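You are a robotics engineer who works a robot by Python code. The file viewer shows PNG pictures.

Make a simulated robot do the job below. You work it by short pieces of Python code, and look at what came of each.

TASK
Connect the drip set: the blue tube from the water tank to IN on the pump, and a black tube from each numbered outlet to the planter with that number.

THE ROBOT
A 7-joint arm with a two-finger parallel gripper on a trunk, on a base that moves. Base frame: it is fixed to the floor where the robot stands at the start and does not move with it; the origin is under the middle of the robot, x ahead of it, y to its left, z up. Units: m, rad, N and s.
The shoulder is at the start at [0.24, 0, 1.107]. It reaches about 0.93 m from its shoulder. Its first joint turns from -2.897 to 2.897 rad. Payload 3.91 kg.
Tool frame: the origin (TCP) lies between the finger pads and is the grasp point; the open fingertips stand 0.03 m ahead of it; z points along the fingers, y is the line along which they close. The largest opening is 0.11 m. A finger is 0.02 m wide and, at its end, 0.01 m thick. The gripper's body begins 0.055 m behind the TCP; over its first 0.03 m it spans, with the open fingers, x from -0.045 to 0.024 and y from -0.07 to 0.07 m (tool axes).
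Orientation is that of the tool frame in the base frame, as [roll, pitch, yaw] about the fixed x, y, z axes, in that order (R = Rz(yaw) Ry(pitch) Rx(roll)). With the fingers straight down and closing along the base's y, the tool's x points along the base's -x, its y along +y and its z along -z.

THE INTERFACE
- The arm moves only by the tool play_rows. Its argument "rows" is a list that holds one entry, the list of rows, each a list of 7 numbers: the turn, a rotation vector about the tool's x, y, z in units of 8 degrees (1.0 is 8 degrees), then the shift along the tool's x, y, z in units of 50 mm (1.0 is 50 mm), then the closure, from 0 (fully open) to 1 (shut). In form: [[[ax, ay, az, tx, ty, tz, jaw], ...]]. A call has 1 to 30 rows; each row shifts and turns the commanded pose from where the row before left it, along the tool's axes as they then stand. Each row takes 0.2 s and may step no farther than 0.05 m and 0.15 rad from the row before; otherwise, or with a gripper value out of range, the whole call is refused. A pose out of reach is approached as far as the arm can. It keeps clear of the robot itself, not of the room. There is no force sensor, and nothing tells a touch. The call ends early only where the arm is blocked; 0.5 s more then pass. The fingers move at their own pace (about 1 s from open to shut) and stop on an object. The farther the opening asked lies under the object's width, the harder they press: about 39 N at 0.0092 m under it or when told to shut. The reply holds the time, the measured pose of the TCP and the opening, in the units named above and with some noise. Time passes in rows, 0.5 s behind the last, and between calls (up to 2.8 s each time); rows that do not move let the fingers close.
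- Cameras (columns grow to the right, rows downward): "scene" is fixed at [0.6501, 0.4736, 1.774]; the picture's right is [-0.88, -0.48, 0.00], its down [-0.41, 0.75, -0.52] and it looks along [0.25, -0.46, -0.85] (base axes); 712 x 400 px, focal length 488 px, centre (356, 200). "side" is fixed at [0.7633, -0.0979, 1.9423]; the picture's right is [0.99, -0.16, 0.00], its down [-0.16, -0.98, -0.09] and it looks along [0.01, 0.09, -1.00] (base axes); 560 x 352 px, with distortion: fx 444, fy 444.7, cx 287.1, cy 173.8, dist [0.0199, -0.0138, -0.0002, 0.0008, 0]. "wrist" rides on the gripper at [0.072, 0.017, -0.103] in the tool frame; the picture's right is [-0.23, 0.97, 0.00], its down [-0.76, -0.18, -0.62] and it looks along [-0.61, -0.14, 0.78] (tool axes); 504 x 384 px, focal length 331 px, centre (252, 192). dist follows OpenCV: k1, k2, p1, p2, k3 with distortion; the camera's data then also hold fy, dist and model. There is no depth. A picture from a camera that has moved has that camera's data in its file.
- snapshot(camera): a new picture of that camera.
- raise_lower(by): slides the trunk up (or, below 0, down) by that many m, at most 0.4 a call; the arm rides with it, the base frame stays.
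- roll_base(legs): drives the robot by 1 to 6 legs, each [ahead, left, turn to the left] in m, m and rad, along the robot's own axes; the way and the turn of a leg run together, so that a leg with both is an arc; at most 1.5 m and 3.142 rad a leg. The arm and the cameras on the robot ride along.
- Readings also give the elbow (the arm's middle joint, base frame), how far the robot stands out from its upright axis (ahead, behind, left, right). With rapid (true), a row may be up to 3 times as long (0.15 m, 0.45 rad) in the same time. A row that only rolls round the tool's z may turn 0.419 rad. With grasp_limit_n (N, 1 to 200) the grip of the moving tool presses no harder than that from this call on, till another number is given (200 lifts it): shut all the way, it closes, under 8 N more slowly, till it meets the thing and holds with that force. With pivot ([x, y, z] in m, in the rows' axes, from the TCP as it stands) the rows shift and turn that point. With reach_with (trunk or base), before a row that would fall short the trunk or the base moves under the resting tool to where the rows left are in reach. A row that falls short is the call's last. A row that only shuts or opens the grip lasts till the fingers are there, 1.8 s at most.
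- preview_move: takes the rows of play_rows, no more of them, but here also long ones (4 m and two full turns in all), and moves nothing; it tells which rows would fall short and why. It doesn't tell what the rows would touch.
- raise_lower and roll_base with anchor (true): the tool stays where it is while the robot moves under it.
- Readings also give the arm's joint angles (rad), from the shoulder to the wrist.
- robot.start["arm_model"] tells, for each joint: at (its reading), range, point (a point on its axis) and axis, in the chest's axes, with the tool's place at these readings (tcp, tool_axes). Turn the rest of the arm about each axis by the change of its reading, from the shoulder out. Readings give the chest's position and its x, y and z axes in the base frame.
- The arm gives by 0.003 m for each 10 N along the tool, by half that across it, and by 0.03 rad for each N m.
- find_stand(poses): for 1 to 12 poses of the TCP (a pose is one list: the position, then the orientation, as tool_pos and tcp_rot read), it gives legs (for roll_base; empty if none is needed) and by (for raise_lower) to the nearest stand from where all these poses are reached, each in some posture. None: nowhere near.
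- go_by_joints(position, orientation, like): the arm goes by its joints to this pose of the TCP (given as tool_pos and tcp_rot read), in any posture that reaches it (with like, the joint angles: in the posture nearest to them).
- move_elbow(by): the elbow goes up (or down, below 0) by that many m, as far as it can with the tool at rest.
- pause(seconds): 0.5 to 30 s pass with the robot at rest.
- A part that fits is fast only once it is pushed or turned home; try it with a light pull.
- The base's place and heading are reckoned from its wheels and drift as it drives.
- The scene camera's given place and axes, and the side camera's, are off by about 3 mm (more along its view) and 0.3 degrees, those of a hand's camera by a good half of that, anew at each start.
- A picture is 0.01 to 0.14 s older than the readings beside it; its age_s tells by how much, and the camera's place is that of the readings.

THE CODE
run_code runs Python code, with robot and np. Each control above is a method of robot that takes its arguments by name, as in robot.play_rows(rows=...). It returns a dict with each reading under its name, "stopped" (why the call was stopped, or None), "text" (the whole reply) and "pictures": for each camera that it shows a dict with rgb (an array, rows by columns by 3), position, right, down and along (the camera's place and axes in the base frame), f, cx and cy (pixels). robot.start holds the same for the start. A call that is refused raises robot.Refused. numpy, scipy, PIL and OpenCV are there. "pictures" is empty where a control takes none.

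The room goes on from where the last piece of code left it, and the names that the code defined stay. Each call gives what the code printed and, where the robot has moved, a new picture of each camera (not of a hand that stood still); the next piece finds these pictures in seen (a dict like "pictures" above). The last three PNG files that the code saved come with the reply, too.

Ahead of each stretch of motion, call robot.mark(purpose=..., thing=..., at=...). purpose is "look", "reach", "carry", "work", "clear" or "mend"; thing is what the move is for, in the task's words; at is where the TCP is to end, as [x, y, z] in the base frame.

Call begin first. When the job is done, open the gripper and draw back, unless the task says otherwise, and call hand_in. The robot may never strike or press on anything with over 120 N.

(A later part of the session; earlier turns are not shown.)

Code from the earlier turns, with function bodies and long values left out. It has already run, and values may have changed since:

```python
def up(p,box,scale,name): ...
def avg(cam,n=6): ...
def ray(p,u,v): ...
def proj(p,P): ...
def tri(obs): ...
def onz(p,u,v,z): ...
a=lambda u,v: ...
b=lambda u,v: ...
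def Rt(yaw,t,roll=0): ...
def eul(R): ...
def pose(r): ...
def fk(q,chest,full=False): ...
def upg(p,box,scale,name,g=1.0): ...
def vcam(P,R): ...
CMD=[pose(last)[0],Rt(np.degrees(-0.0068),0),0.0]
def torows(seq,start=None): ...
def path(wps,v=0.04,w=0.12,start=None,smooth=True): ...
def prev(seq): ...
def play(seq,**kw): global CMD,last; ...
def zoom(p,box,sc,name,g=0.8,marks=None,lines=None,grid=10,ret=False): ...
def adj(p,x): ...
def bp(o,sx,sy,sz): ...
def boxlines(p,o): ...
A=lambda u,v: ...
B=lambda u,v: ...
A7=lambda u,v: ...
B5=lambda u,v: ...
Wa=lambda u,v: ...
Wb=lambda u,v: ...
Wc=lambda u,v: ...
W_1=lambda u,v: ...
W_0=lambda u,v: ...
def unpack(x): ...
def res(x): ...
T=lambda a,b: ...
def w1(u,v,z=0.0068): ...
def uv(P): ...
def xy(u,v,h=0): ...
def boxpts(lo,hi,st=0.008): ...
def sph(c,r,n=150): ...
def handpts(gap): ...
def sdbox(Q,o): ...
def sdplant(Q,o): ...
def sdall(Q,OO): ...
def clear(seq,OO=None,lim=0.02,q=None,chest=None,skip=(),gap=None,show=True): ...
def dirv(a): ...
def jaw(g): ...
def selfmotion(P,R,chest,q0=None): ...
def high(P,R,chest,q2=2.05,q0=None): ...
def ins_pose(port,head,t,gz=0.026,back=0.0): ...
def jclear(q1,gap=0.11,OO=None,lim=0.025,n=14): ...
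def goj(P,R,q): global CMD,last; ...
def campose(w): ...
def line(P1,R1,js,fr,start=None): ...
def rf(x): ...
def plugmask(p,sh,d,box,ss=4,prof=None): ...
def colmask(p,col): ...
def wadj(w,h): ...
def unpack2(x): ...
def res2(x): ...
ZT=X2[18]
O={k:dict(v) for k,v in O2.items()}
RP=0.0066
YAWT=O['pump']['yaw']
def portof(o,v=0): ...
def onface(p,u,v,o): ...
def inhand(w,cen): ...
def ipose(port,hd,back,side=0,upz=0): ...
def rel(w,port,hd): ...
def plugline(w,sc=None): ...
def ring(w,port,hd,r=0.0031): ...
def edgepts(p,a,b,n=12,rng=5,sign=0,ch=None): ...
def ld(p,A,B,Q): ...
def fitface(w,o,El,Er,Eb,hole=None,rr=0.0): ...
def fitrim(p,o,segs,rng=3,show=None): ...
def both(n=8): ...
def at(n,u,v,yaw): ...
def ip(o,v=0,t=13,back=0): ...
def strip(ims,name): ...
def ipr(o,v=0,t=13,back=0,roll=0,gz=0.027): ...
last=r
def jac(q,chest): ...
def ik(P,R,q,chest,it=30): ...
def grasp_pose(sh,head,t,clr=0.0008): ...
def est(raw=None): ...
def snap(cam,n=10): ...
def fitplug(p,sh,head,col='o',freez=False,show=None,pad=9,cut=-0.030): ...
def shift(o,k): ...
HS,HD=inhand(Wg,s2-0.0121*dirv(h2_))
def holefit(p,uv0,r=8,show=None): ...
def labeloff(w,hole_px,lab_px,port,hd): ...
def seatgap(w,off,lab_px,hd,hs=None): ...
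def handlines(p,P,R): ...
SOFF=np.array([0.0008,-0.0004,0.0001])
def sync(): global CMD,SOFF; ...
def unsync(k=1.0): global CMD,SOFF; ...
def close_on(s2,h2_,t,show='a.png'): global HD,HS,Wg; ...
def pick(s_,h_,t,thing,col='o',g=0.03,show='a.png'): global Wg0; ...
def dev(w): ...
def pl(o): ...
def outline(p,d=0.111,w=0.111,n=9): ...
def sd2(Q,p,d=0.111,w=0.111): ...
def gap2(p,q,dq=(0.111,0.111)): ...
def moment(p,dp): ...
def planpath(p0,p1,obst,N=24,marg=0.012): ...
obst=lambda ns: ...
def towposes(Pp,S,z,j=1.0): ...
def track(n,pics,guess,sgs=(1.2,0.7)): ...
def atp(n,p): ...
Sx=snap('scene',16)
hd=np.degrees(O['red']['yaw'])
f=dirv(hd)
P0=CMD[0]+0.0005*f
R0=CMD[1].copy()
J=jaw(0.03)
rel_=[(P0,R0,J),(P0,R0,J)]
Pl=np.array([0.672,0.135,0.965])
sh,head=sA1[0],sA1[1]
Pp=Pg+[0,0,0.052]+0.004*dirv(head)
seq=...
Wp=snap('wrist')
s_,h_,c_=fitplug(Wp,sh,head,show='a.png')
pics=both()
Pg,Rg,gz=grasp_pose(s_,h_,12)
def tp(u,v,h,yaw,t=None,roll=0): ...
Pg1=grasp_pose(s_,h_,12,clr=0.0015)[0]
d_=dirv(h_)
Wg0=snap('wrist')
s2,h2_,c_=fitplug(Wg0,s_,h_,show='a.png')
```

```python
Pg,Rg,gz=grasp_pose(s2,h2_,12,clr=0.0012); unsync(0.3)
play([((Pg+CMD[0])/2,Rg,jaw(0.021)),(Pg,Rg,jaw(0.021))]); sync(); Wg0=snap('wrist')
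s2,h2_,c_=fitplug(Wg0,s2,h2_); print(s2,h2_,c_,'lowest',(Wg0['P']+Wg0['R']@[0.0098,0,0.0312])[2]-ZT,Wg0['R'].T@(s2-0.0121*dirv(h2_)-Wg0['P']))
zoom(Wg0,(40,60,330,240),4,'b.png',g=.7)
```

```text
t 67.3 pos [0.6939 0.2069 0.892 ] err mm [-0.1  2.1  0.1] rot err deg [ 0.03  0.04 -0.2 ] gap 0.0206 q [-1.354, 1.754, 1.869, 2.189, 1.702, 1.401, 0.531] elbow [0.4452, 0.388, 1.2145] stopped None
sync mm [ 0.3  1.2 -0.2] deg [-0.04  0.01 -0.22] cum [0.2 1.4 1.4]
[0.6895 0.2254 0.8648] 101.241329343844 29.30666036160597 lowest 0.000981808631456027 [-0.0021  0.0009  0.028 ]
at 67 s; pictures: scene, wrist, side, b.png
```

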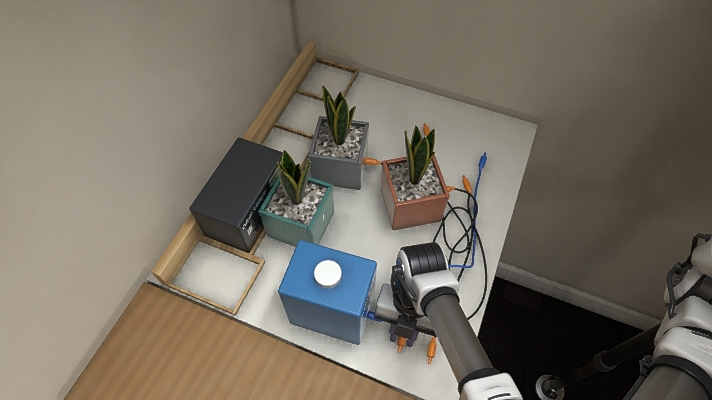

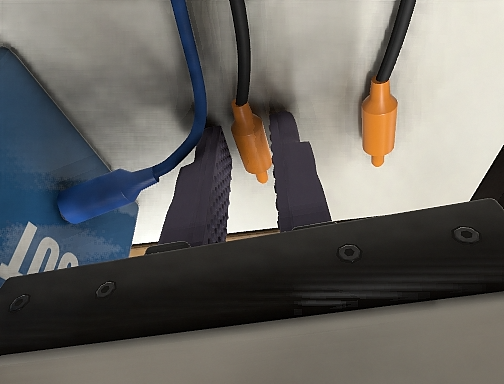

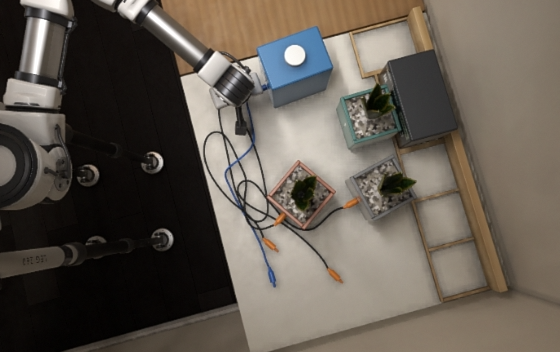

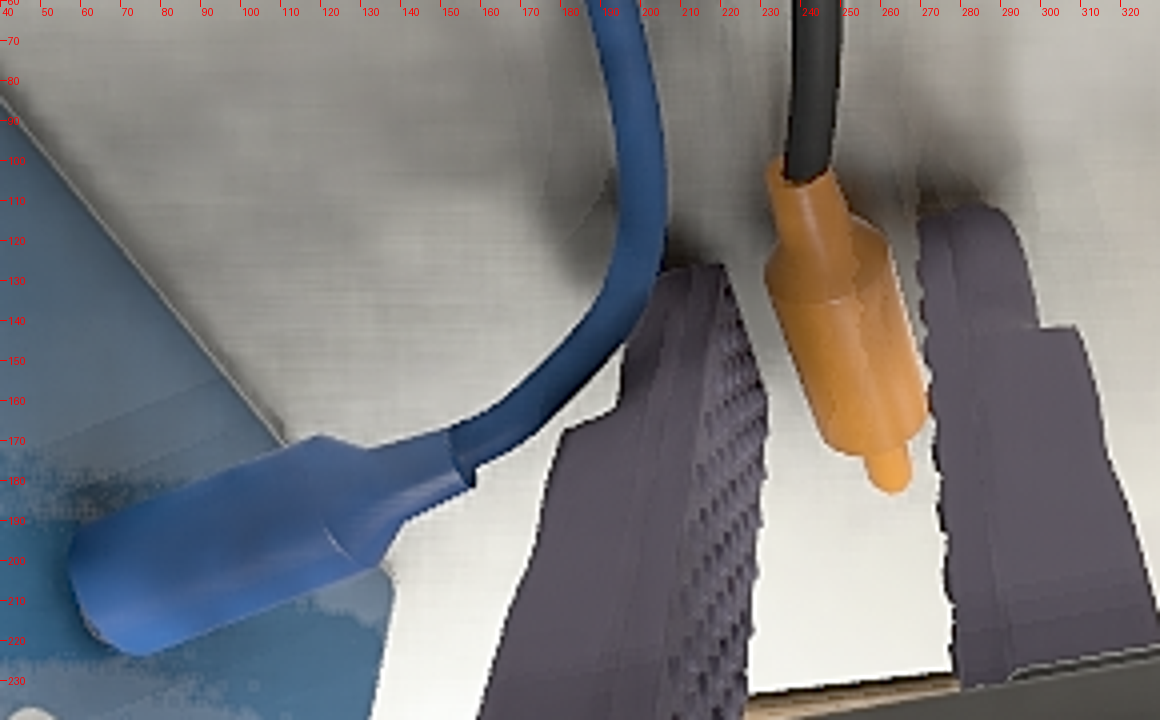

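```python
if close_on(s2,h2_,12):
    O['green']=track('green',both(),O['green'])
    port=portof(shift(O['green'],-0.003)); port[2]=0.8975; hd=np.degrees(O['green']['yaw']); f=dirv(hd); l=dirv(hd+90); unsync()
    Ppre,Rin=ipose(port,hd,0.013+0.018,side=0.007,upz=0.002)
    seq=path([(CMD[0]+[-0.006,-0.008,0.05],Rt(98,12),1),tp(-0.345,0.06,0.085,60),tp(-0.27,0.003,0.07,15),(Ppre,Rin,1)],v=0.035,w=0.12); clear(seq,gap=0.013,lim=0.025); prev(seq)
```

```text
t 68.2 pos [0.6942 0.2056 0.8912] err mm [ 0.6  0.9 -0.1] rot err deg [ 0.09 -0.    0.14] gap 0.0129 q [-1.351, 1.754, 1.869, 2.189, 1.702, 1.403, 0.524] elbow [0.4427, 0.3877, 1.216] stopped None
sync mm [1.1 0.4 0.2] deg [ 0.01 -0.03  0.07] cum [1.2 1.7 1.5]
in hand [-0.015   0.      0.0305] [-0.9781  0.      0.208 ] lowest 0.0007501420406180737
green uv [-0.0686 -0.0113] yaw(table) -0.3 moved mm 8.4 turned 1.9 match 0.89
clear mm: {'rail-tank': (21, 0), 'housing-tank': (23, 0), 'fingers-table': (24, 0)} ik 0.0 q [-0.95  1.69  1.76  1.79  1.66  1.24  2.18] elbow [0.5707 0.3185 1.1978]
17 rows: every row is in reach
at 68 s; pictures: scene, wrist, side, a.png
```

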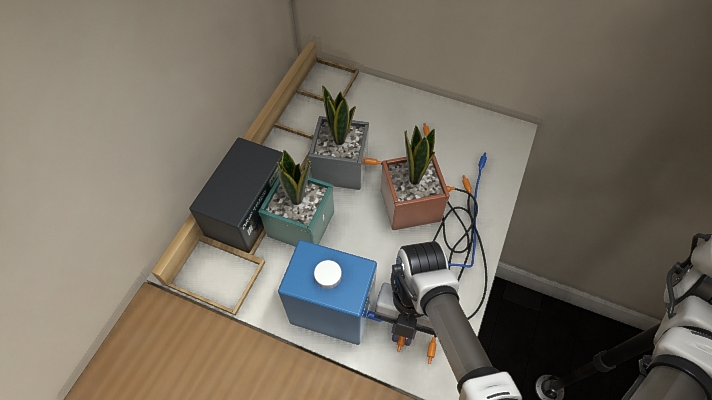

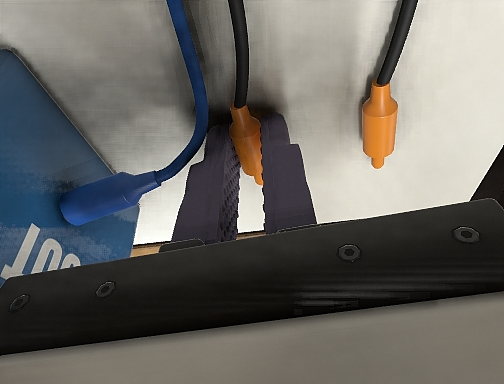

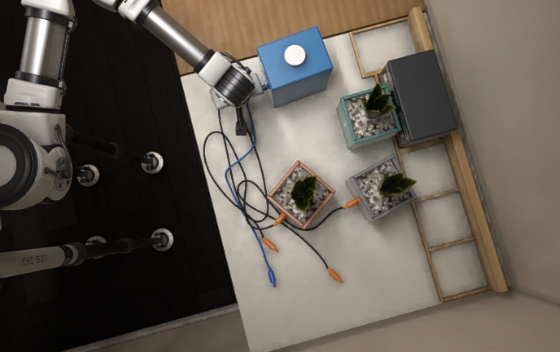

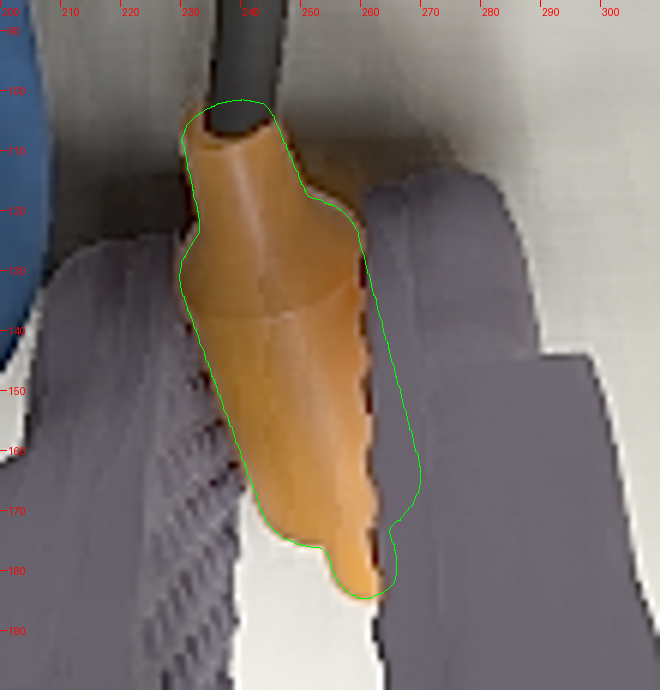

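```python
robot.mark(purpose="carry",thing="black tube to planter 1",at=Ppre.tolist())
play(seq); Wa3=snap('wrist'); sync(); rel(Wa3,port,hd)
zoom(Wa3,(150,80,400,250),4,'a.png',g=0.6,lines=plugline(Wa3)+[ring(Wa3,port,hd,.0033)]+boxlines(Wa3,O['green']))
zoom(Wa3,(235,170,280,240),12,'b.png',g=0.6,lines=plugline(Wa3)+[ring(Wa3,port,hd,0.0033)],grid=5)
```

```text
t 72.1 pos [0.881  0.0875 0.9216] err mm [ 1.7 -0.6 -4.6] rot err deg [0.09 0.56 0.04] gap 0.0129 q [-0.948, 1.696, 1.765, 1.78, 1.655, 1.239, 2.185] elbow [0.5723, 0.3168, 1.1941] stopped None
sync mm [ 1.2 -1.  -4.8] deg [0.09 0.55 0.01] cum [ 1.2 -1.  -4.8]
nose tip from hole mm: along -17.2 left 6.0 up -3.2 | heading err 0.01 pitch -0.53
at 74 s; pictures: scene, wrist, side, a.png, b.png
```

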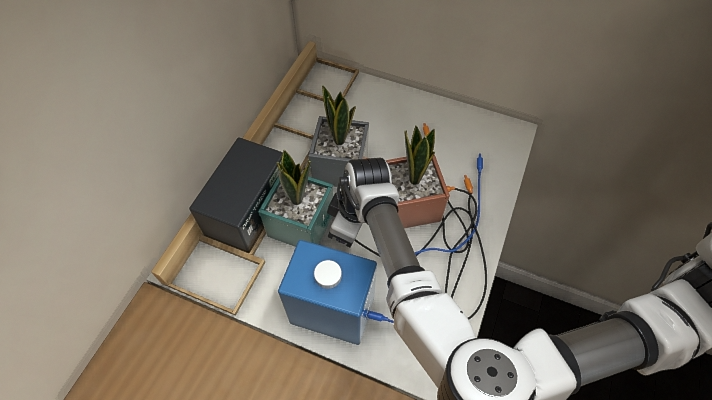

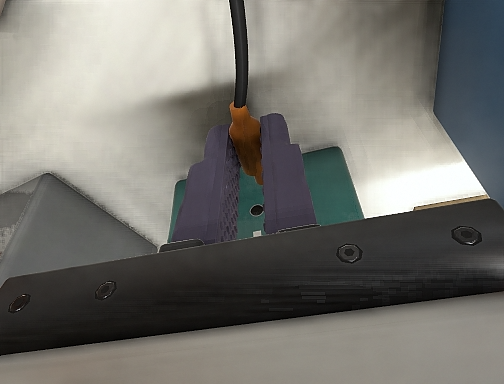

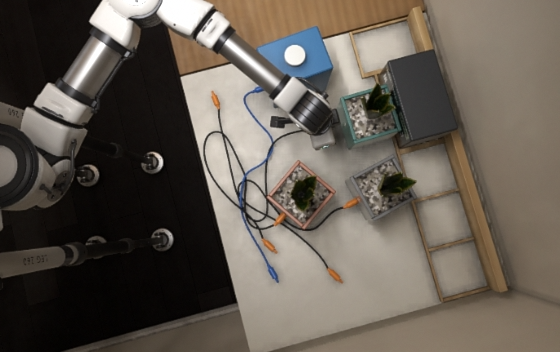

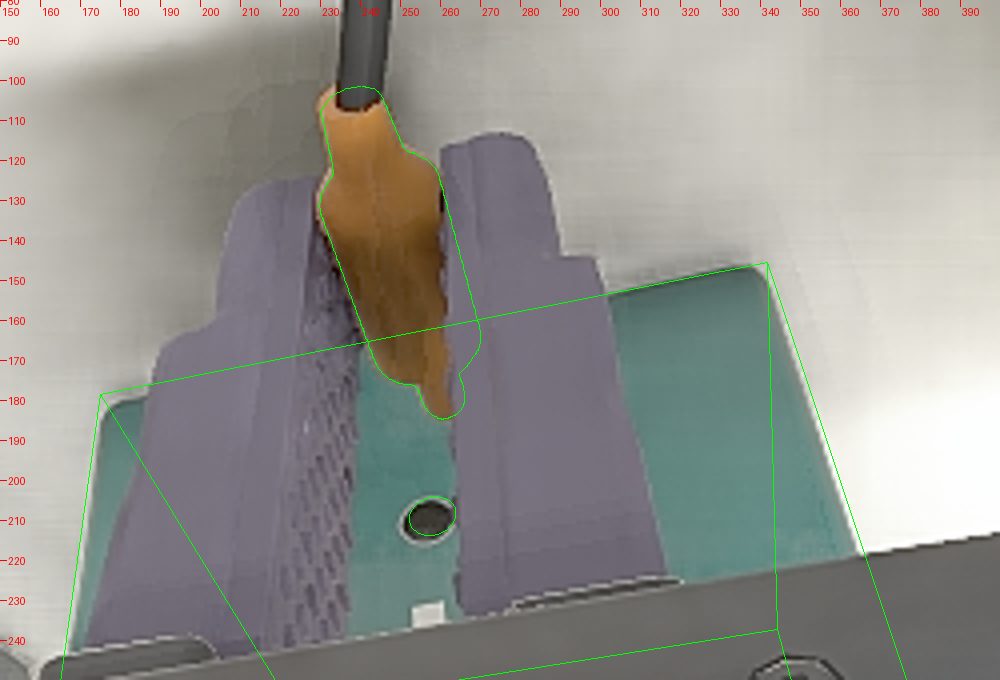

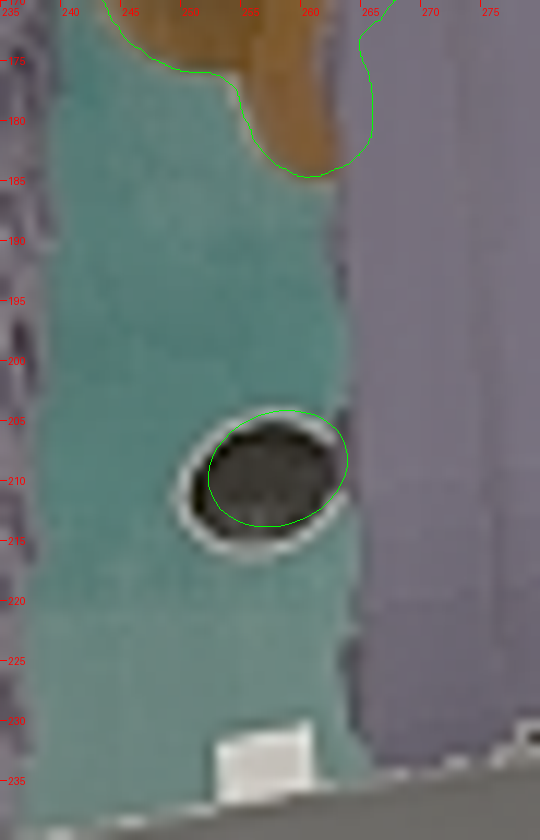

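```python
h3=holefit(Wa3,(256.8,210.2))[0]; pa=onz(Wa3,*h3,0.8975); pb=onface(Wa3,*h3,shift(O['green'],-0.003))[0]; print(h3,pa,pb,port)
port=(pa+pb)/2; offgr=labeloff(Wa3,h3,(252.9,231.7),port,hd)
P1,R1=ipose(port,hd,0.013+0.003)
play(line(P1,R1,1,[.35,.7,.92,1])); Wb3=snap('wrist'); sync(); rel(Wb3,port,hd)
zoom(Wb3,(235,160,280,230),14,'a.png',g=0.6,lines=plugline(Wb3)+[ring(Wb3,port,hd,0.0033)],grid=5)
```

```text
[256.9745 210.3059] [0.9329 0.0852 0.8975] [0.9318 0.0853 0.8983] [0.9318 0.086  0.8975]
t 74.6 pos [0.8946 0.0836 0.9276] err mm [-0.9  1.8  3. ] rot err deg [-0.44  0.11  0.09] gap 0.0129 q [-0.92, 1.695, 1.756, 1.731, 1.642, 1.241, 2.204] elbow [0.5786, 0.3088, 1.1979] stopped None
sync mm [-1.   1.5  2.2] deg [-0.32  0.17  0.07] cum [ 0.2  0.6 -2.6]
nose tip from hole mm: along -3.9 left 1.5 up 2.1 | heading err 0.07 pitch -0.20
at 75 s; pictures: scene, wrist, side, a.png
```

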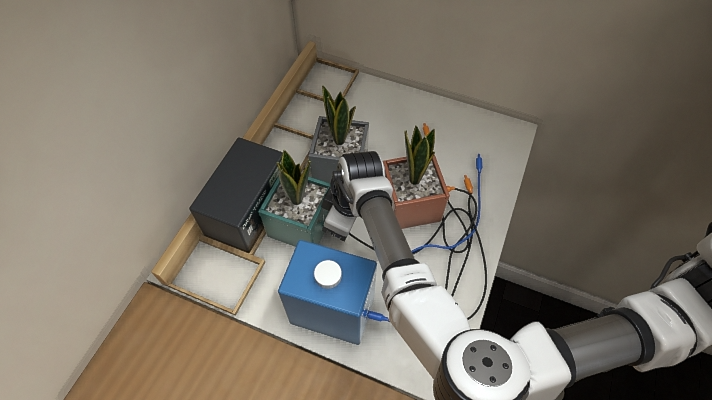

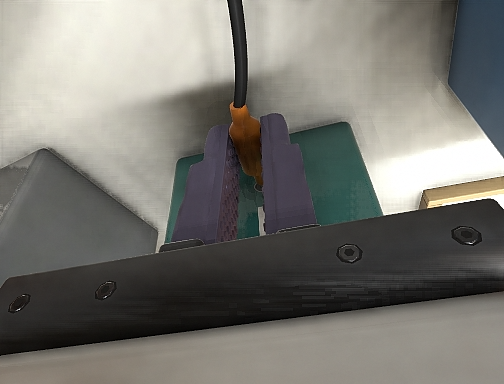

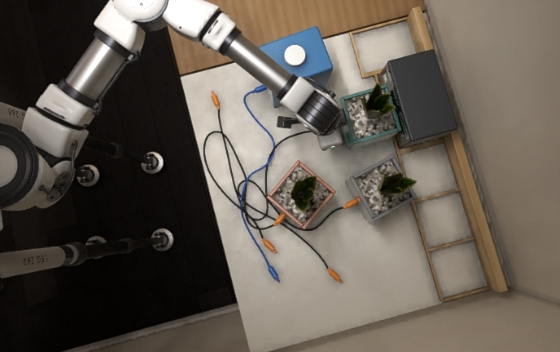

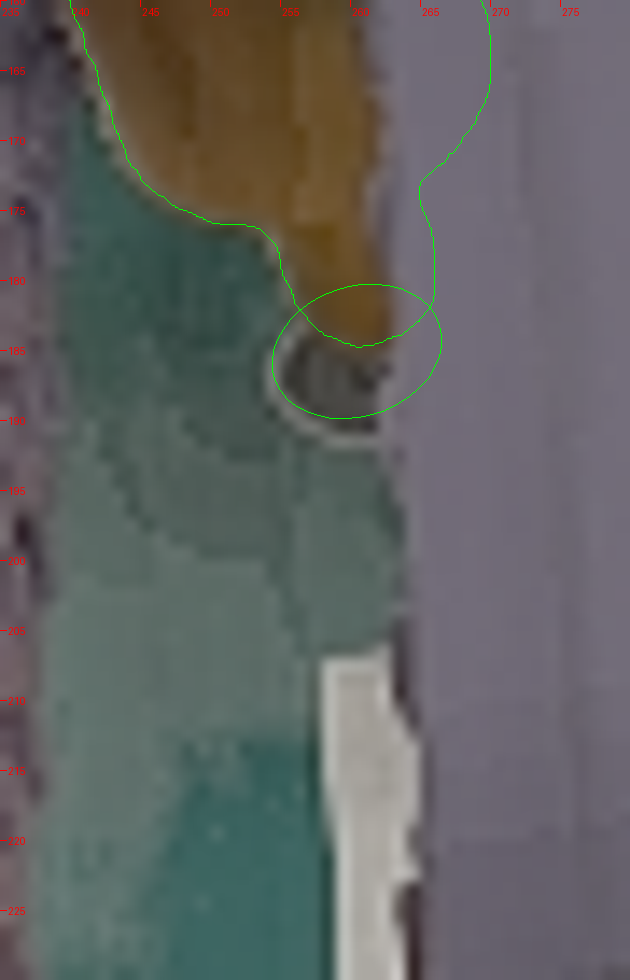

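```python
P0=CMD[0].copy(); R0=CMD[1].copy(); corr=-0.0013*l+[0,0,-0.0012]
seq=[(P0+corr+k*f,R0,1) for k in (0.001,0.004,0.009,0.014,0.018,0.021)]
robot.mark(purpose="work",thing="press the black tube's plug home in planter 1",at=seq[-1][0].tolist())
play(seq); Wc3=snap('wrist',12); dev(Wc3); rel(Wc3,port,hd)
strip([zoom(Wc3,(238,165,272,211),14,'',g=0.6,grid=5,ret=True,lines=plugline(Wc3))],'a.png')
pics=both(); O['green']=track('green',pics,O['green'])
```

```text
t 76.6 pos [0.9136 0.0851 0.9241] err mm [-2.   1.1 -1.5] rot err deg [0.03 0.76 0.18] gap 0.0129 q [-0.873, 1.682, 1.758, 1.641, 1.621, 1.251, 2.25] elbow [0.5936, 0.296, 1.1918] stopped None
dev along,left,up mm [-2.3  0.4 -1.6]
nose tip from hole mm: along 14.4 left 0.8 up -1.2 | heading err 0.22 pitch -0.98
green uv [-0.0665 -0.0111] yaw(table) -0.6 moved mm 10.6 turned 1.7 match 0.75
at 77 s; pictures: scene, wrist, side, a.png
```

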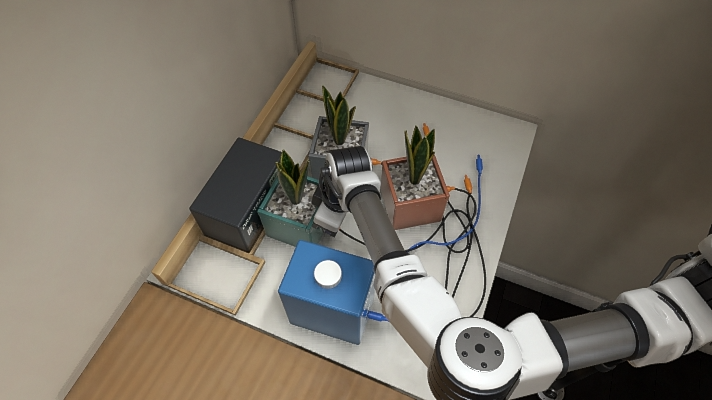

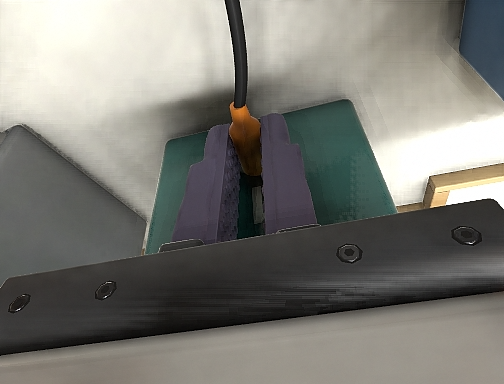

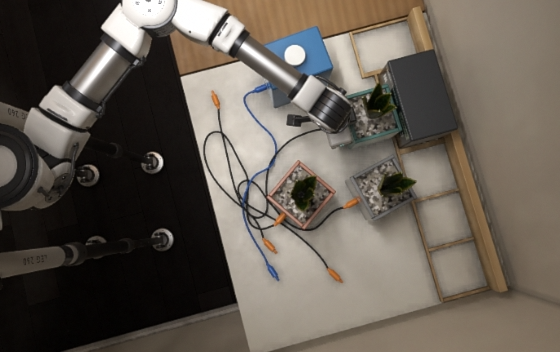

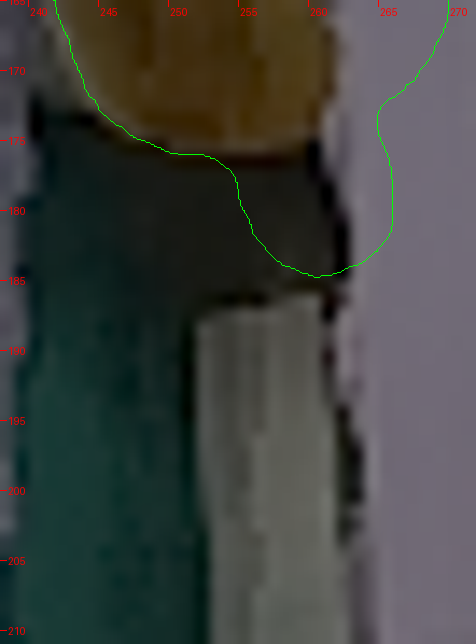

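```python
print('gap',seatgap(Wc3,offgr,(252.0,187.3),hd))
PG=planpath(pl(O['green']),np.array([-0.195,0.005,np.radians(-4)]),obst(['red','grey','tank']))
S=Wc3['P']+Wc3['R']@HS; print('shoulder z',S[2],'cmd',(CMD[0]+CMD[1]@HS)[2],'internal',(CMD[0]-SOFF+CMD[1]@HS)[2])
TP=towposes(PG,S,0.8978)
for i in range(0,25,6): clear([TP[i]],OO=dict(O,green=atp('green',PG[i])),gap=0.013,lim=0.02)
```

```text
gap [-0.33  0.15]
moment arm mm [-1. -1. -1. -0. -0. -0. -0. -1. -1. -1. -1. -1. -1. -1. -1. -1. -1. -1. -1. -1. -1. -1. -1. -2.]
gaps mm [array([109.,  97.,  85.,  73.,  61.,  49.,  37.,  26.,  21.]), array([44., 44., 45., 49., 55., 61., 67., 72., 78.]), array([52., 46., 40., 35., 30., 27., 24., 22., 21.])]
[[-0.066 -0.011 -0.597]
 [-0.082 -0.009 -2.866]
 [-0.098 -0.006 -4.723]
 [-0.114 -0.003 -5.96 ]
 [-0.13  -0.001 -6.585]
 [-0.146  0.002 -6.665]
 [-0.163  0.003 -6.217]
 [-0.179  0.004 -5.272]
 [-0.195  0.005 -4.   ]]
shoulder z 0.8969471615335708 cmd 0.8988396370685883 internal 0.901459982384224
socket in planter frame [-0.0575 -0.0005]
clear mm: {'fingers-green': (9, 0)} ik 0.0002 q [-0.87  1.69  1.76  1.66  1.64  1.24  2.25] elbow [0.5905 0.2999 1.1917]
clear mm: {'fingers-green': (9, 0)} ik 0.0 q [-0.96  1.7   1.76  1.78  1.65  1.22  2.28] elbow [0.5675 0.3209 1.1962]
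clear mm: {'rail-tank': (16, 0), 'housing-tank': (17, 0), 'fingers-green': (9, 0)} ik 0.0 q [-1.03  1.71  1.76  1.9   1.66  1.21  2.26] elbow [0.5457 0.3373 1.2014]
clear mm: {'rail-tank': (11, 0), 'housing-tank': (13, 0), 'fingers-green': (9, 0)} ik 0.0001 q [-1.1   1.73  1.76  2.02  1.68  1.2   2.2 ] elbow [0.5268 0.3493 1.2078]
clear mm: {'rail-tank': (16, 0), 'housing-tank': (18, 0), 'fingers-green': (9, 0)} ik 0.0 q [-1.14  1.75  1.76  2.13  1.71  1.2   2.09] elbow [0.5123 0.3569 1.215 ]
at 77 s; pictures: none, as the robot has not moved
```

```python
P0=CMD[0].copy(); R0=CMD[1].copy()
play([(P0+0.0025*f,R0,1)]); Wd3=snap('wrist',12); dev(Wd3)
robot.mark(purpose="work",thing="light pull, then draw planter 1 off the pump by its seated plug",at=TP[-1][0].tolist())
play([TP[i] for i in (0,1,3,5)]); We3=snap('wrist',12); print('shoulder',We3['P']+We3['R']@HS)
strip([zoom(w_,(238,165,272,211),13,'',g=0.6,grid=5,ret=True) for w_ in (Wc3,Wd3,We3)],'a.png')
pics=both(); O['green']=track('green',pics,atp('green',PG[5]))
```

```text
t 77.6 pos [0.9151 0.0844 0.9255] err mm [-3.   0.1 -0.1] rot err deg [-0.02  0.75  0.17] gap 0.0129 q [-0.871, 1.681, 1.758, 1.635, 1.62, 1.25, 2.255] elbow [0.5936, 0.296, 1.1918] stopped None
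dev along,left,up mm [-3.3  0.4 -1.1]
t 78.8 pos [0.8859 0.0914 0.9237] err mm [ 0.   0.6 -0.8] rot err deg [ 0.22 -0.59 -0.07] gap 0.0129 q [-0.958, 1.698, 1.761, 1.777, 1.658, 1.216, 2.264] elbow [0.5715, 0.3193, 1.1952] stopped None
shoulder [0.9067 0.0914 0.8971]
green uv [-0.0947 -0.006 ] yaw(table) -3.3 moved mm 18.2 turned -1.0 match 0.76
at 80 s; pictures: scene, wrist, side, a.png
```

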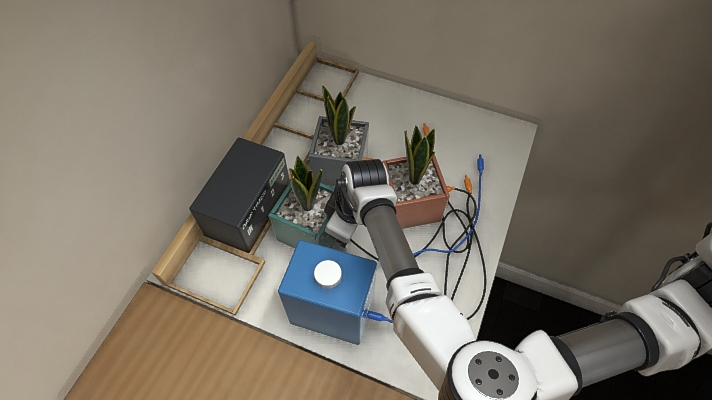

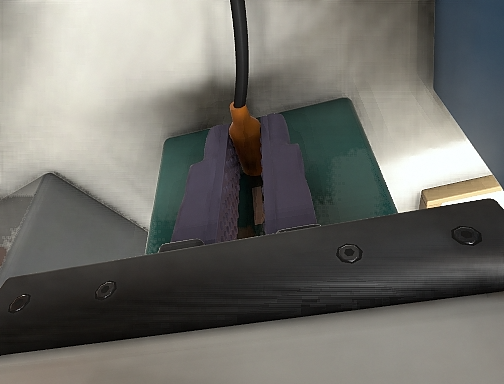

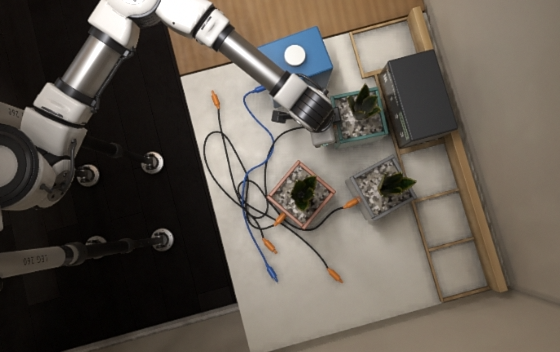

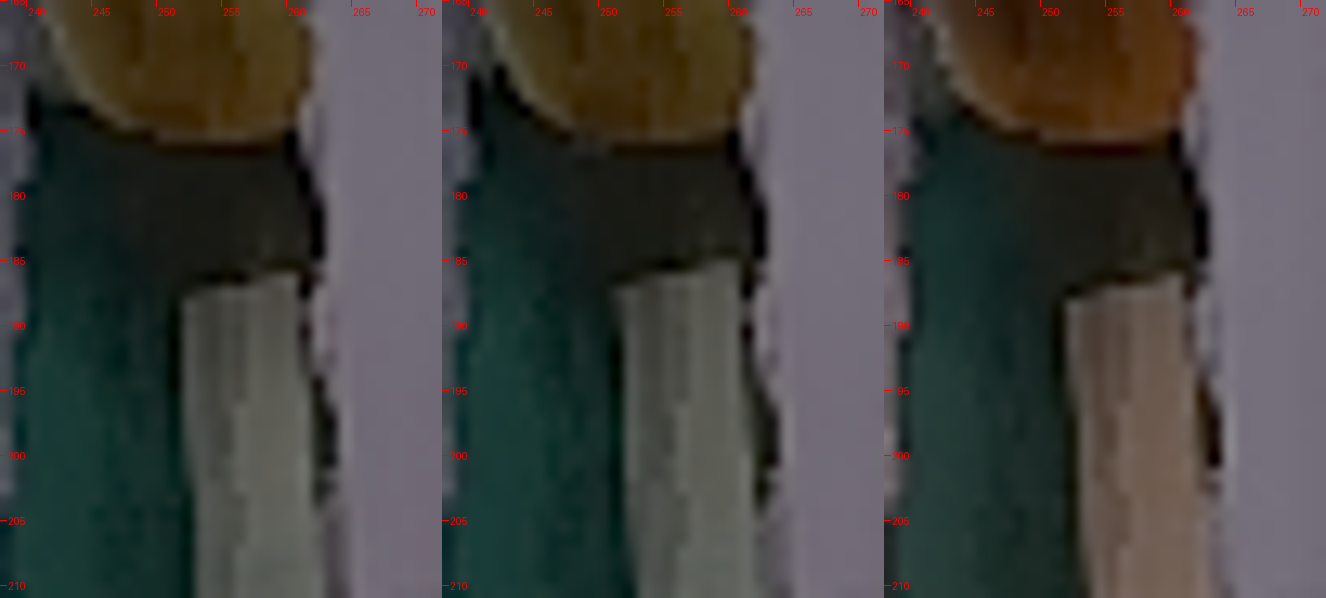

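```python
play([TP[i] for i in (7,10,13,16,19,22,24)]); Wf3=snap('wrist',12); print('shoulder',Wf3['P']+Wf3['R']@HS)
strip([zoom(w_,(238,165,272,211),13,'',g=0.6,grid=5,ret=True) for w_ in (Wd3,We3,Wf3)],'a.png')
pics=both(16); O['green']=track('green',pics,atp('green',PG[-1])); O['tank']=track('tank',pics,O['tank'])
zoom(pics['side'],(190,120,360,300),6,'b.png',g=0.6)
zoom(pics['scene'],(400,110,520,330),5,'c.png',g=0.6)
```

```text
t 81.5 pos [0.7844 0.0943 0.9233] err mm [ 1.4  2.1 -1.2] rot err deg [ 0.04 -0.71 -0.34] gap 0.0129 q [-1.161, 1.726, 1.759, 2.135, 1.735, 1.213, 2.096] elbow [0.5148, 0.3577, 1.2078] stopped None
shoulder [0.8052 0.0947 0.8973]
green uv [-0.1954  0.0055] yaw(table) -5.1 moved mm 119.4 turned -2.8 match 0.4
tank uv [-0.2076  0.1379] yaw(table) 5.3 moved mm 37.6 turned -0.5 match 0.84
at 83 s; pictures: scene, wrist, side, a.png, b.png, c.png
```

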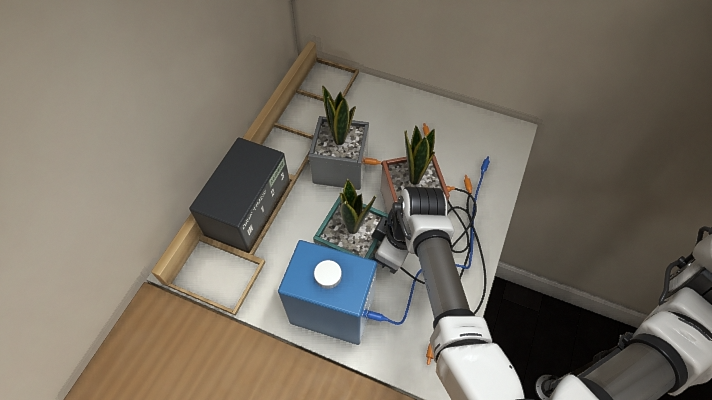

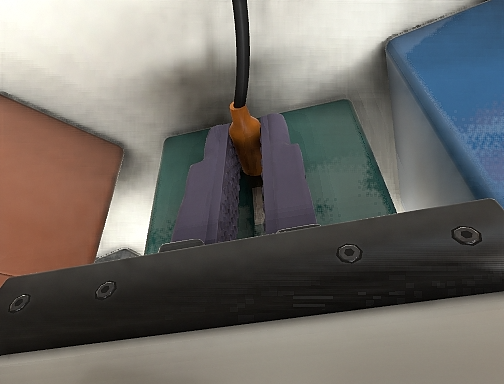

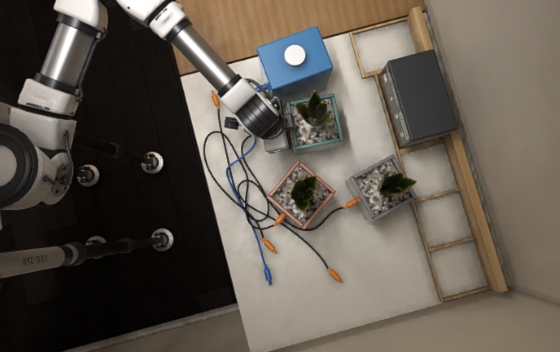

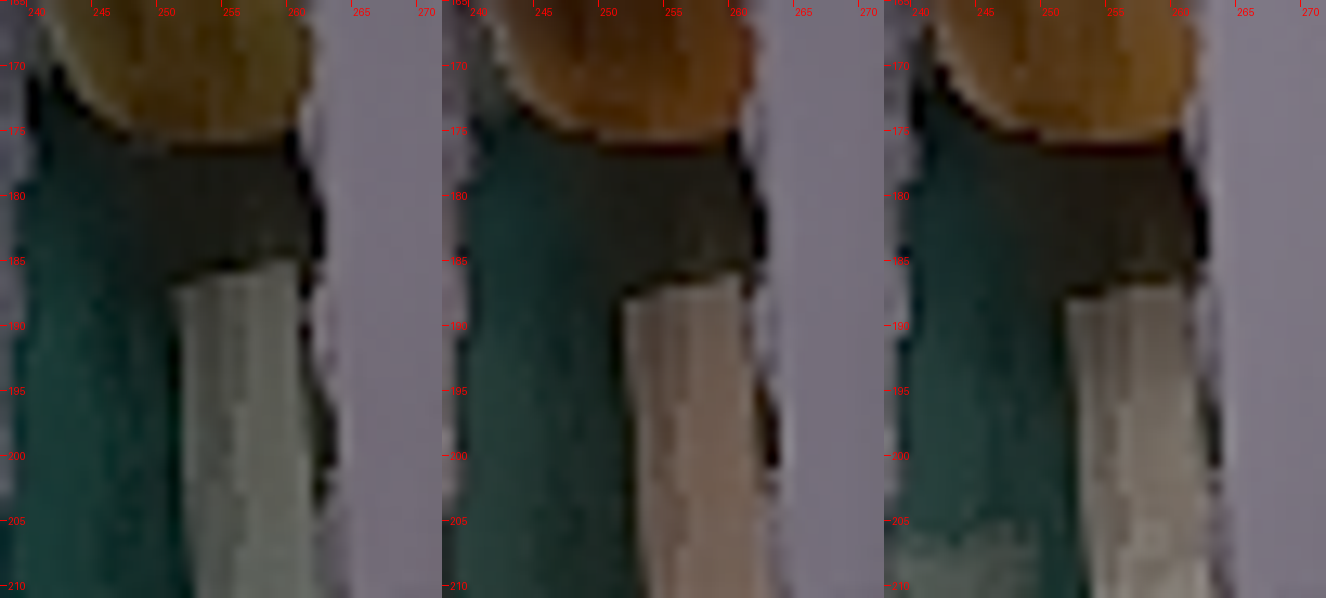

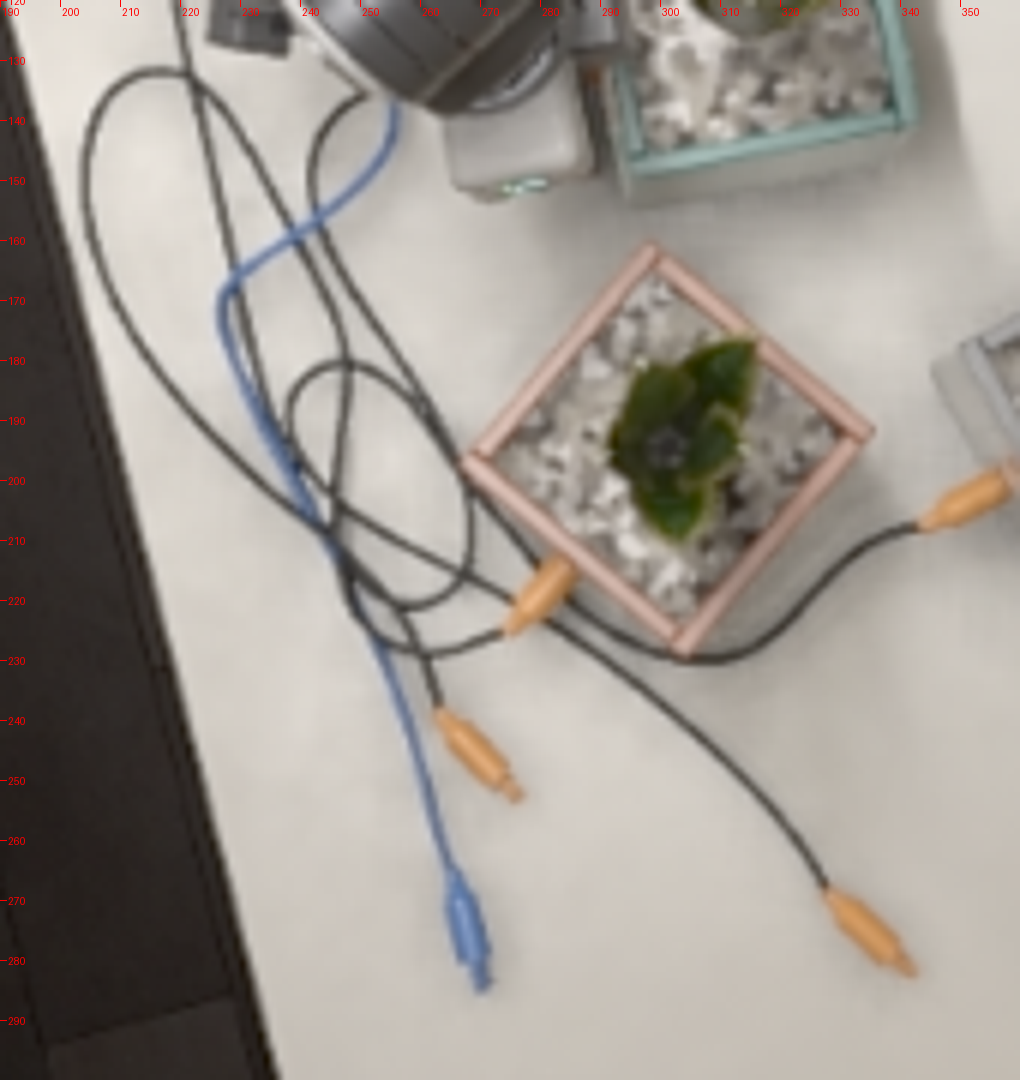

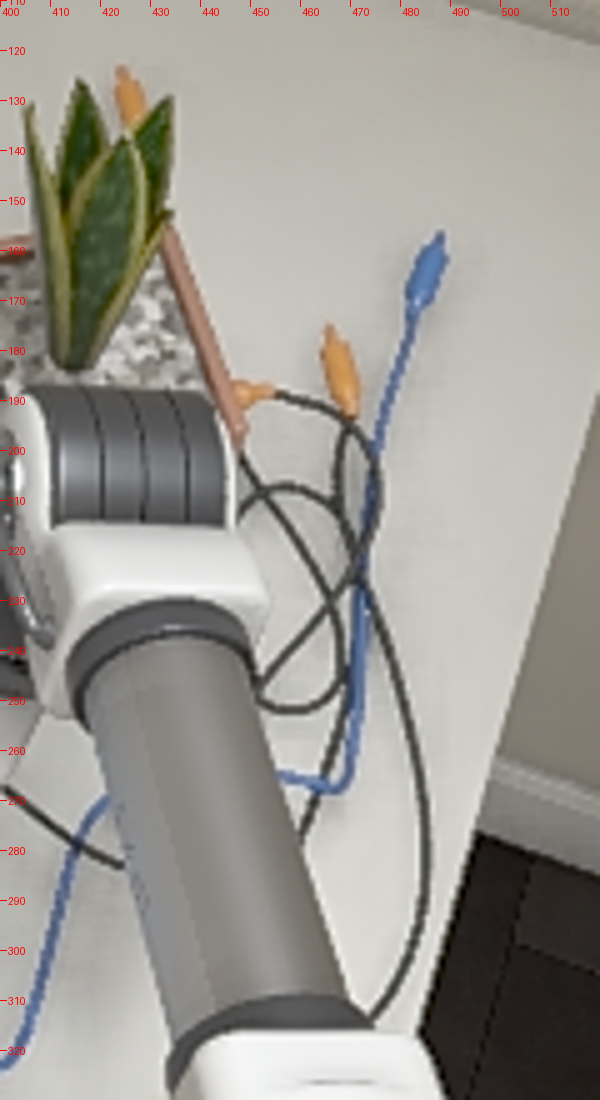

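```python
def clear(seq,OO=None,lim=0.02,q=None,chest=None,skip=(),gap=None,show=True):
    OO=OO or O; q=np.array(q if q is not None else last['joint angles']); chest=np.array(chest if chest is not None else last['chest position']); out={}; worst=0; q7=-9; q4=0
    for i,(P,R,j) in enumerate(seq):
        q,e=ik(P,R,q,chest); worst=max(worst,e); pts=fk(q,chest,True)[2]; q7=max(q7,q[6]); q4=max(q4,q[3])
        parts={k:(v@R.T+P,0) for k,v in handpts(gap if gap is not None else max(0.0,0.11*(1-j))).items()}
        parts['forearm']=(np.linspace(pts[4],pts[5],14),0.033); parts['elbow']=(np.linspace(pts[3],pts[4]+0.2*(pts[5]-pts[4]),6),0.055); parts['elbowcap']=(np.array([pts[3]]),0.08); parts['upper']=(np.linspace(pts[1],pts[3],10),0.05)
        for k,(Q,rad) in parts.items():
            for n,d in sdall(Q,OO).items():
                d=d.min()-rad
                if d<lim and (k,n) not in skip and d<out.get((k,n),(9,))[0]: out[(k,n)]=(d,i)
    if show: print('clear mm:',{f'{k[0]}-{k[1]}':(round(float(v[0])*1e3),v[1]) for k,v in out.items()},'ik',round(worst,4),'q',np.round(q,2),'max q4,q7',round(q4,2),round(q7,2),'elbow',pts[3])
    return q
Dx=pics['side']
PLG={}
for n,px,tail,col in [('B2',(272.5,249),(263,238.5),'o'),('blue1',(268.7,279.5),(265.5,265),'b'),('C2',(337,277.8),(327.5,267.5),'o')]:
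    s0=onz(Dx,*px,ZT+RP); t0=onz(Dx,*tail,ZT+RP); h0=np.degrees(np.arctan2(*(s0-t0)[1::-1])); PLG[n]=fitplug(Dx,s0,h0,col=col,pad=3)[:2]; print(n,PLG[n],uv(PLG[n][0]))
PLG['A2']=sA2[:2]
ch=np.array(last['chest position'])
key={'B2':grasp_pose(*PLG['B2'],13)[:2],'B2set':grasp_pose(xy(-0.43,-0.27),-80,13)[:2],'blue1':grasp_pose(*PLG['blue1'],13)[:2],'C2':grasp_pose(*PLG['C2'],10)[:2],'A2':grasp_pose(*PLG['A2'],10)[:2],
'IN':ipr(O['pump'],.069,13,.025,15),'INseat':ipr(O['pump'],.069,13,0,15),'p1':ipr(O['pump'],.023,10,.025),'p2':ipr(O['pump'],-.023,10,.025),'p3':ipr(O['pump'],-.069,10,.025)}
for dx in (0,0.06):
  print('dx',dx)
  for n,(P,R) in key.items():
    q=high(P,R,ch+[dx,0,0],q2=1.87,q0=[-0.3,1.9,1.8,1.7,1.4,1.2,1.8]); print(n,end=' ')
    if q is None: print('none'); continue
    clear([(P,R,0.8)],q=q,chest=ch+[dx,0,0],skip=[('fingers','table')],lim=0.025)
```

```text
B2 (array([ 0.7191, -0.1752,  0.8648]), np.float64(-55.421737100680055)) [-0.3634 -0.2498  0.0066]
blue1 (array([ 0.6989, -0.2448,  0.8648]), np.float64(-84.46982815697133)) [-0.3904 -0.317   0.0066]
C2 (array([ 0.8624, -0.2692,  0.8648]), np.float64(-50.69818976184722)) [-0.2302 -0.3575  0.0066]
dx 0
B2 clear mm: {'rail-red': (20, 0), 'housing-red': (23, 0)} ik 0.0 q [-0.55  1.86  1.94  2.19  1.7   0.93  2.45] max q4,q7 2.19 2.45 elbow [0.6479 0.2039 1.2502]
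B2set clear mm: {} ik 0.0 q [-0.5   1.88  1.94  2.28  1.66  0.88  2.77] max q4,q7 2.28 2.77 elbow [0.6542 0.187  1.2555]
blue1 clear mm: {} ik 0.0 q [-0.4   1.81  1.92  2.07  1.55  0.93  2.98] max q4,q7 2.07 2.98 elbow [0.6717 0.154  1.235 ]
C2 clear mm: {'cam-red': (20, 0), 'forearm-redplant': (5, 0), 'elbow-redplant': (9, 0)} ik 0.0 q [-0.14  1.87  2.1   1.53  1.28  0.92  2.77] max q4,q7 1.53 2.77 elbow [0.6837 0.0669 1.2499]
A2 clear mm: {} ik 0.0 q [-1.43  1.87  1.93  2.36  1.68  1.26  0.43] max q4,q7 2.36 0.43 elbow [0.4142 0.3883 1.2552]
IN clear mm: {'boss-pump': (18, 0), 'wrist-greenplant': (13, 0), 'cam-tank': (20, 0), 'cam-greenplant': (22, 0), 'forearm-greenplant': (-4, 0)} ik 0.0 q [-0.58  1.87  2.19  1.2   1.4   1.1   2.5 ] max q4,q7 1.2 2.5 elbow [0.6425 0.2162 1.247 ]
INseat clear mm: {'rail-pump': (11, 0), 'boss-pump': (8, 0), 'cam-tank': (23, 0), 'fingers-pump': (6, 0), 'forearm-greenplant': (6, 0)} ik 0.0 q [-0.48  1.87  2.31  1.05  1.26  1.06  2.6 ] max q4,q7 1.05 2.6 elbow [0.6574 0.187  1.2439]
p1 clear mm: {'boss-pump': (19, 0), 'cam-greenplant': (16, 0), 'forearm-greenplant': (11, 0)} ik 0.0 q [-0.57  1.87  2.19  1.14  1.09  1.02  2.65] max q4,q7 1.14 2.65 elbow [0.644  0.2138 1.2461]
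p2 clear mm: {'boss-pump': (19, 0), 'cam-greenplant': (7, 0), 'forearm-greenplant': (4, 0)} ik 0.0 q [-0.5   1.87  2.2   1.13  1.09  1.03  2.58] max q4,q7 1.13 2.58 elbow [0.6554 0.1904 1.246 ]
p3 clear mm: {'rail-grey': (12, 0), 'rail-greyplant': (24, 0), 'boss-pump': (19, 0), 'housing-greyplant': (19, 0), 'wrist-greyplant': (19, 0), 'fingers-grey': (15, 0), 'forearm-greenplant': (10, 0)} ik 0.0 q [-0.41  1.87  2.22  1.11  1.07  1.03  2.52] max q4,q7 1.11 2.52 elbow [0.6665 0.1614 1.2465]
dx 0.06
B2 clear mm: {'rail-red': (20, 0), 'housing-red': (23, 0)} ik 0.0001 q [-0.55  1.88  1.94  2.36  1.8   0.95  2.24] max q4,q7 2.36 2.24 elbow [0.7073 0.2014 1.2563]
B2set clear mm: {} ik 0.0 q [-0.48  1.87  1.93  2.43  1.78  0.92  2.55] max q4,q7 2.43 2.55 elbow [0.718  0.1798 1.2527]
blue1 clear mm: {'forearm-redplant': (19, 0), 'elbow-redplant': (21, 0)} ik 0.0 q [-0.37  1.86  1.94  2.23  1.64  0.89  2.77] max q4,q7 2.23 2.77 elbow [0.7304 0.1448 1.2516]
C2 clear mm: {'cam-red': (20, 0), 'forearm-redplant': (1, 0), 'elbow-redplant': (9, 0)} ik 0.0 q [-0.2   1.87  2.02  1.74  1.43  0.94  2.56] max q4,q7 1.74 2.56 elbow [0.7415 0.0875 1.2522]
A2 clear mm: {} ik 0.0 q [-1.58  1.87  1.93  2.52  1.76  1.28  0.4 ] max q4,q7 2.52 0.4 elbow [0.422  0.3969 1.254 ]
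IN clear mm: {'boss-pump': (18, 0), 'wrist-greenplant': (13, 0), 'cam-tank': (20, 0), 'cam-greenplant': (22, 0), 'forearm-greenplant': (3, 0)} ik 0.0 q [-0.77  1.88  2.04  1.5   1.58  1.16  2.33] max q4,q7 1.5 2.33 elbow [0.6667 0.2675 1.2524]
INseat clear mm: {'rail-pump': (11, 0), 'boss-pump': (8, 0), 'cam-tank': (23, 0), 'fingers-pump': (6, 0), 'forearm-greenplant': (16, 0)} ik 0.0 q [-0.7   1.86  2.07  1.39  1.53  1.15  2.4 ] max q4,q7 1.39 2.4 elbow [0.6803 0.2515 1.2475]
p1 clear mm: {'boss-pump': (19, 0), 'cam-greenplant': (16, 0), 'forearm-greenplant': (19, 0)} ik 0.0 q [-0.77  1.86  2.02  1.45  1.32  1.05  2.45] max q4,q7 1.45 2.45 elbow [0.6659 0.2698 1.2493]
p2 clear mm: {'boss-pump': (19, 0), 'cam-greenplant': (7, 0), 'forearm-greenplant': (7, 0)} ik 0.0 q [-0.69  1.86  2.02  1.45  1.33  1.06  2.37] max q4,q7 1.45 2.37 elbow [0.6826 0.2475 1.2492]
p3 clear mm: {'rail-grey': (12, 0), 'rail-greyplant': (24, 0), 'boss-pump': (19, 0), 'housing-greyplant': (19, 0), 'wrist-greyplant': (19, 0), 'fingers-grey': (15, 0), 'forearm-greenplant': (11, 0)} ik 0.0 q [-0.6   1.87  2.04  1.43  1.31  1.05  2.3 ] max q4,q7 1.43 2.3 elbow [0.6993 0.2192 1.2523]
at 83 s; pictures: none, as the robot has not moved
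```

```python
def gp(u,v,h,yaw,t,j,roll=0):
    """tool pose with the fingertip centre at (u,v,h)"""
    R=Rt(yaw+np.degrees(YAWT),t,roll); return xy(u,v,h)-0.03*R[:,2],R,j
hd=np.degrees(O['green']['yaw']); f=dirv(hd); l=dirv(hd+90)
P0=CMD[0]+0.0005*f; R0=CMD[1].copy(); J=jaw(0.03); rel_=[(P0,R0,J),(P0,R0,J)]
robot.mark(purpose="clear",thing="plug in planter 1",at=(P0-0.05*R0[:,2]).tolist())
play(rel_); unsync()
sh,head=PLG['B2']; Pg,Rg,gz=grasp_pose(sh,head,13); Pp=Pg+[0,0,0.05]+0.003*dirv(head)
seq=path([(P0-0.04*R0[:,2]-0.012*f,R0,J),gp(-0.375,-0.04,0.095,-25,13,J),gp(-0.39,-0.16,0.085,-52,13,J),(Pp,Rg,J)],v=0.04,w=0.12); clear(seq,lim=0.03); prev(seq)
```

```text
t 84.0 pos [0.7839 0.0943 0.9233] err mm [ 0.4  2.1 -1.2] rot err deg [-0.2  -0.03 -0.16] gap 0.0295 q [-1.159, 1.724, 1.758, 2.129, 1.723, 1.215, 2.103] elbow [0.5123, 0.3618, 1.2107] stopped None
clear mm: {'rail-tank': (16, 0), 'boss-greenplant': (27, 0), 'housing-tank': (22, 0), 'fingers-green': (18, 0), 'fingers-red': (22, 7)} ik 0.0 q [-0.63  1.72  1.7   2.2   1.66  1.19  2.51] max q4,q7 2.47 2.51 elbow [0.6421 0.2312 1.2089]
11 rows: every row is in reach
at 84 s; pictures: scene, wrist, side
```

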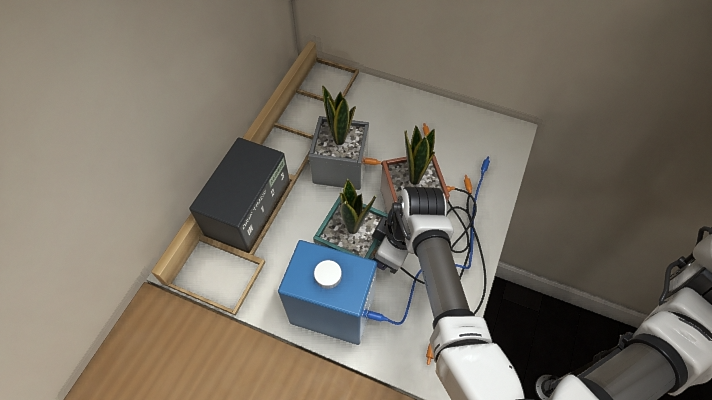

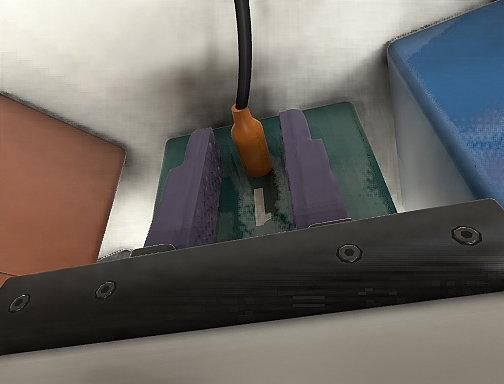

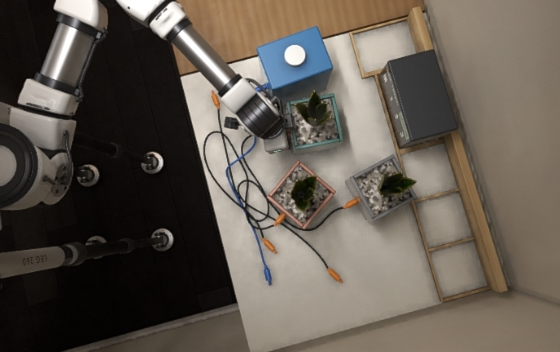

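```python
robot.mark(purpose="reach",thing="black tube's free plug lying across the blue tube",at=Pg.tolist())
play(seq[:7]); Wx=snap('wrist',14); upg(Wx,(0,0,504,280),2.6,'a.png',0.6)
```

```text
t 86.0 pos [ 0.6784 -0.0433  0.972 ] err mm [-0.8  2.  -5.2] rot err deg [ 0.11 -0.09 -0.23] gap 0.0295 q [-1.023, 1.778, 1.613, 2.435, 1.628, 1.223, 2.365] elbow [0.5486, 0.3285, 1.2323] stopped None
at 86 s; pictures: scene, wrist, side, a.png
```

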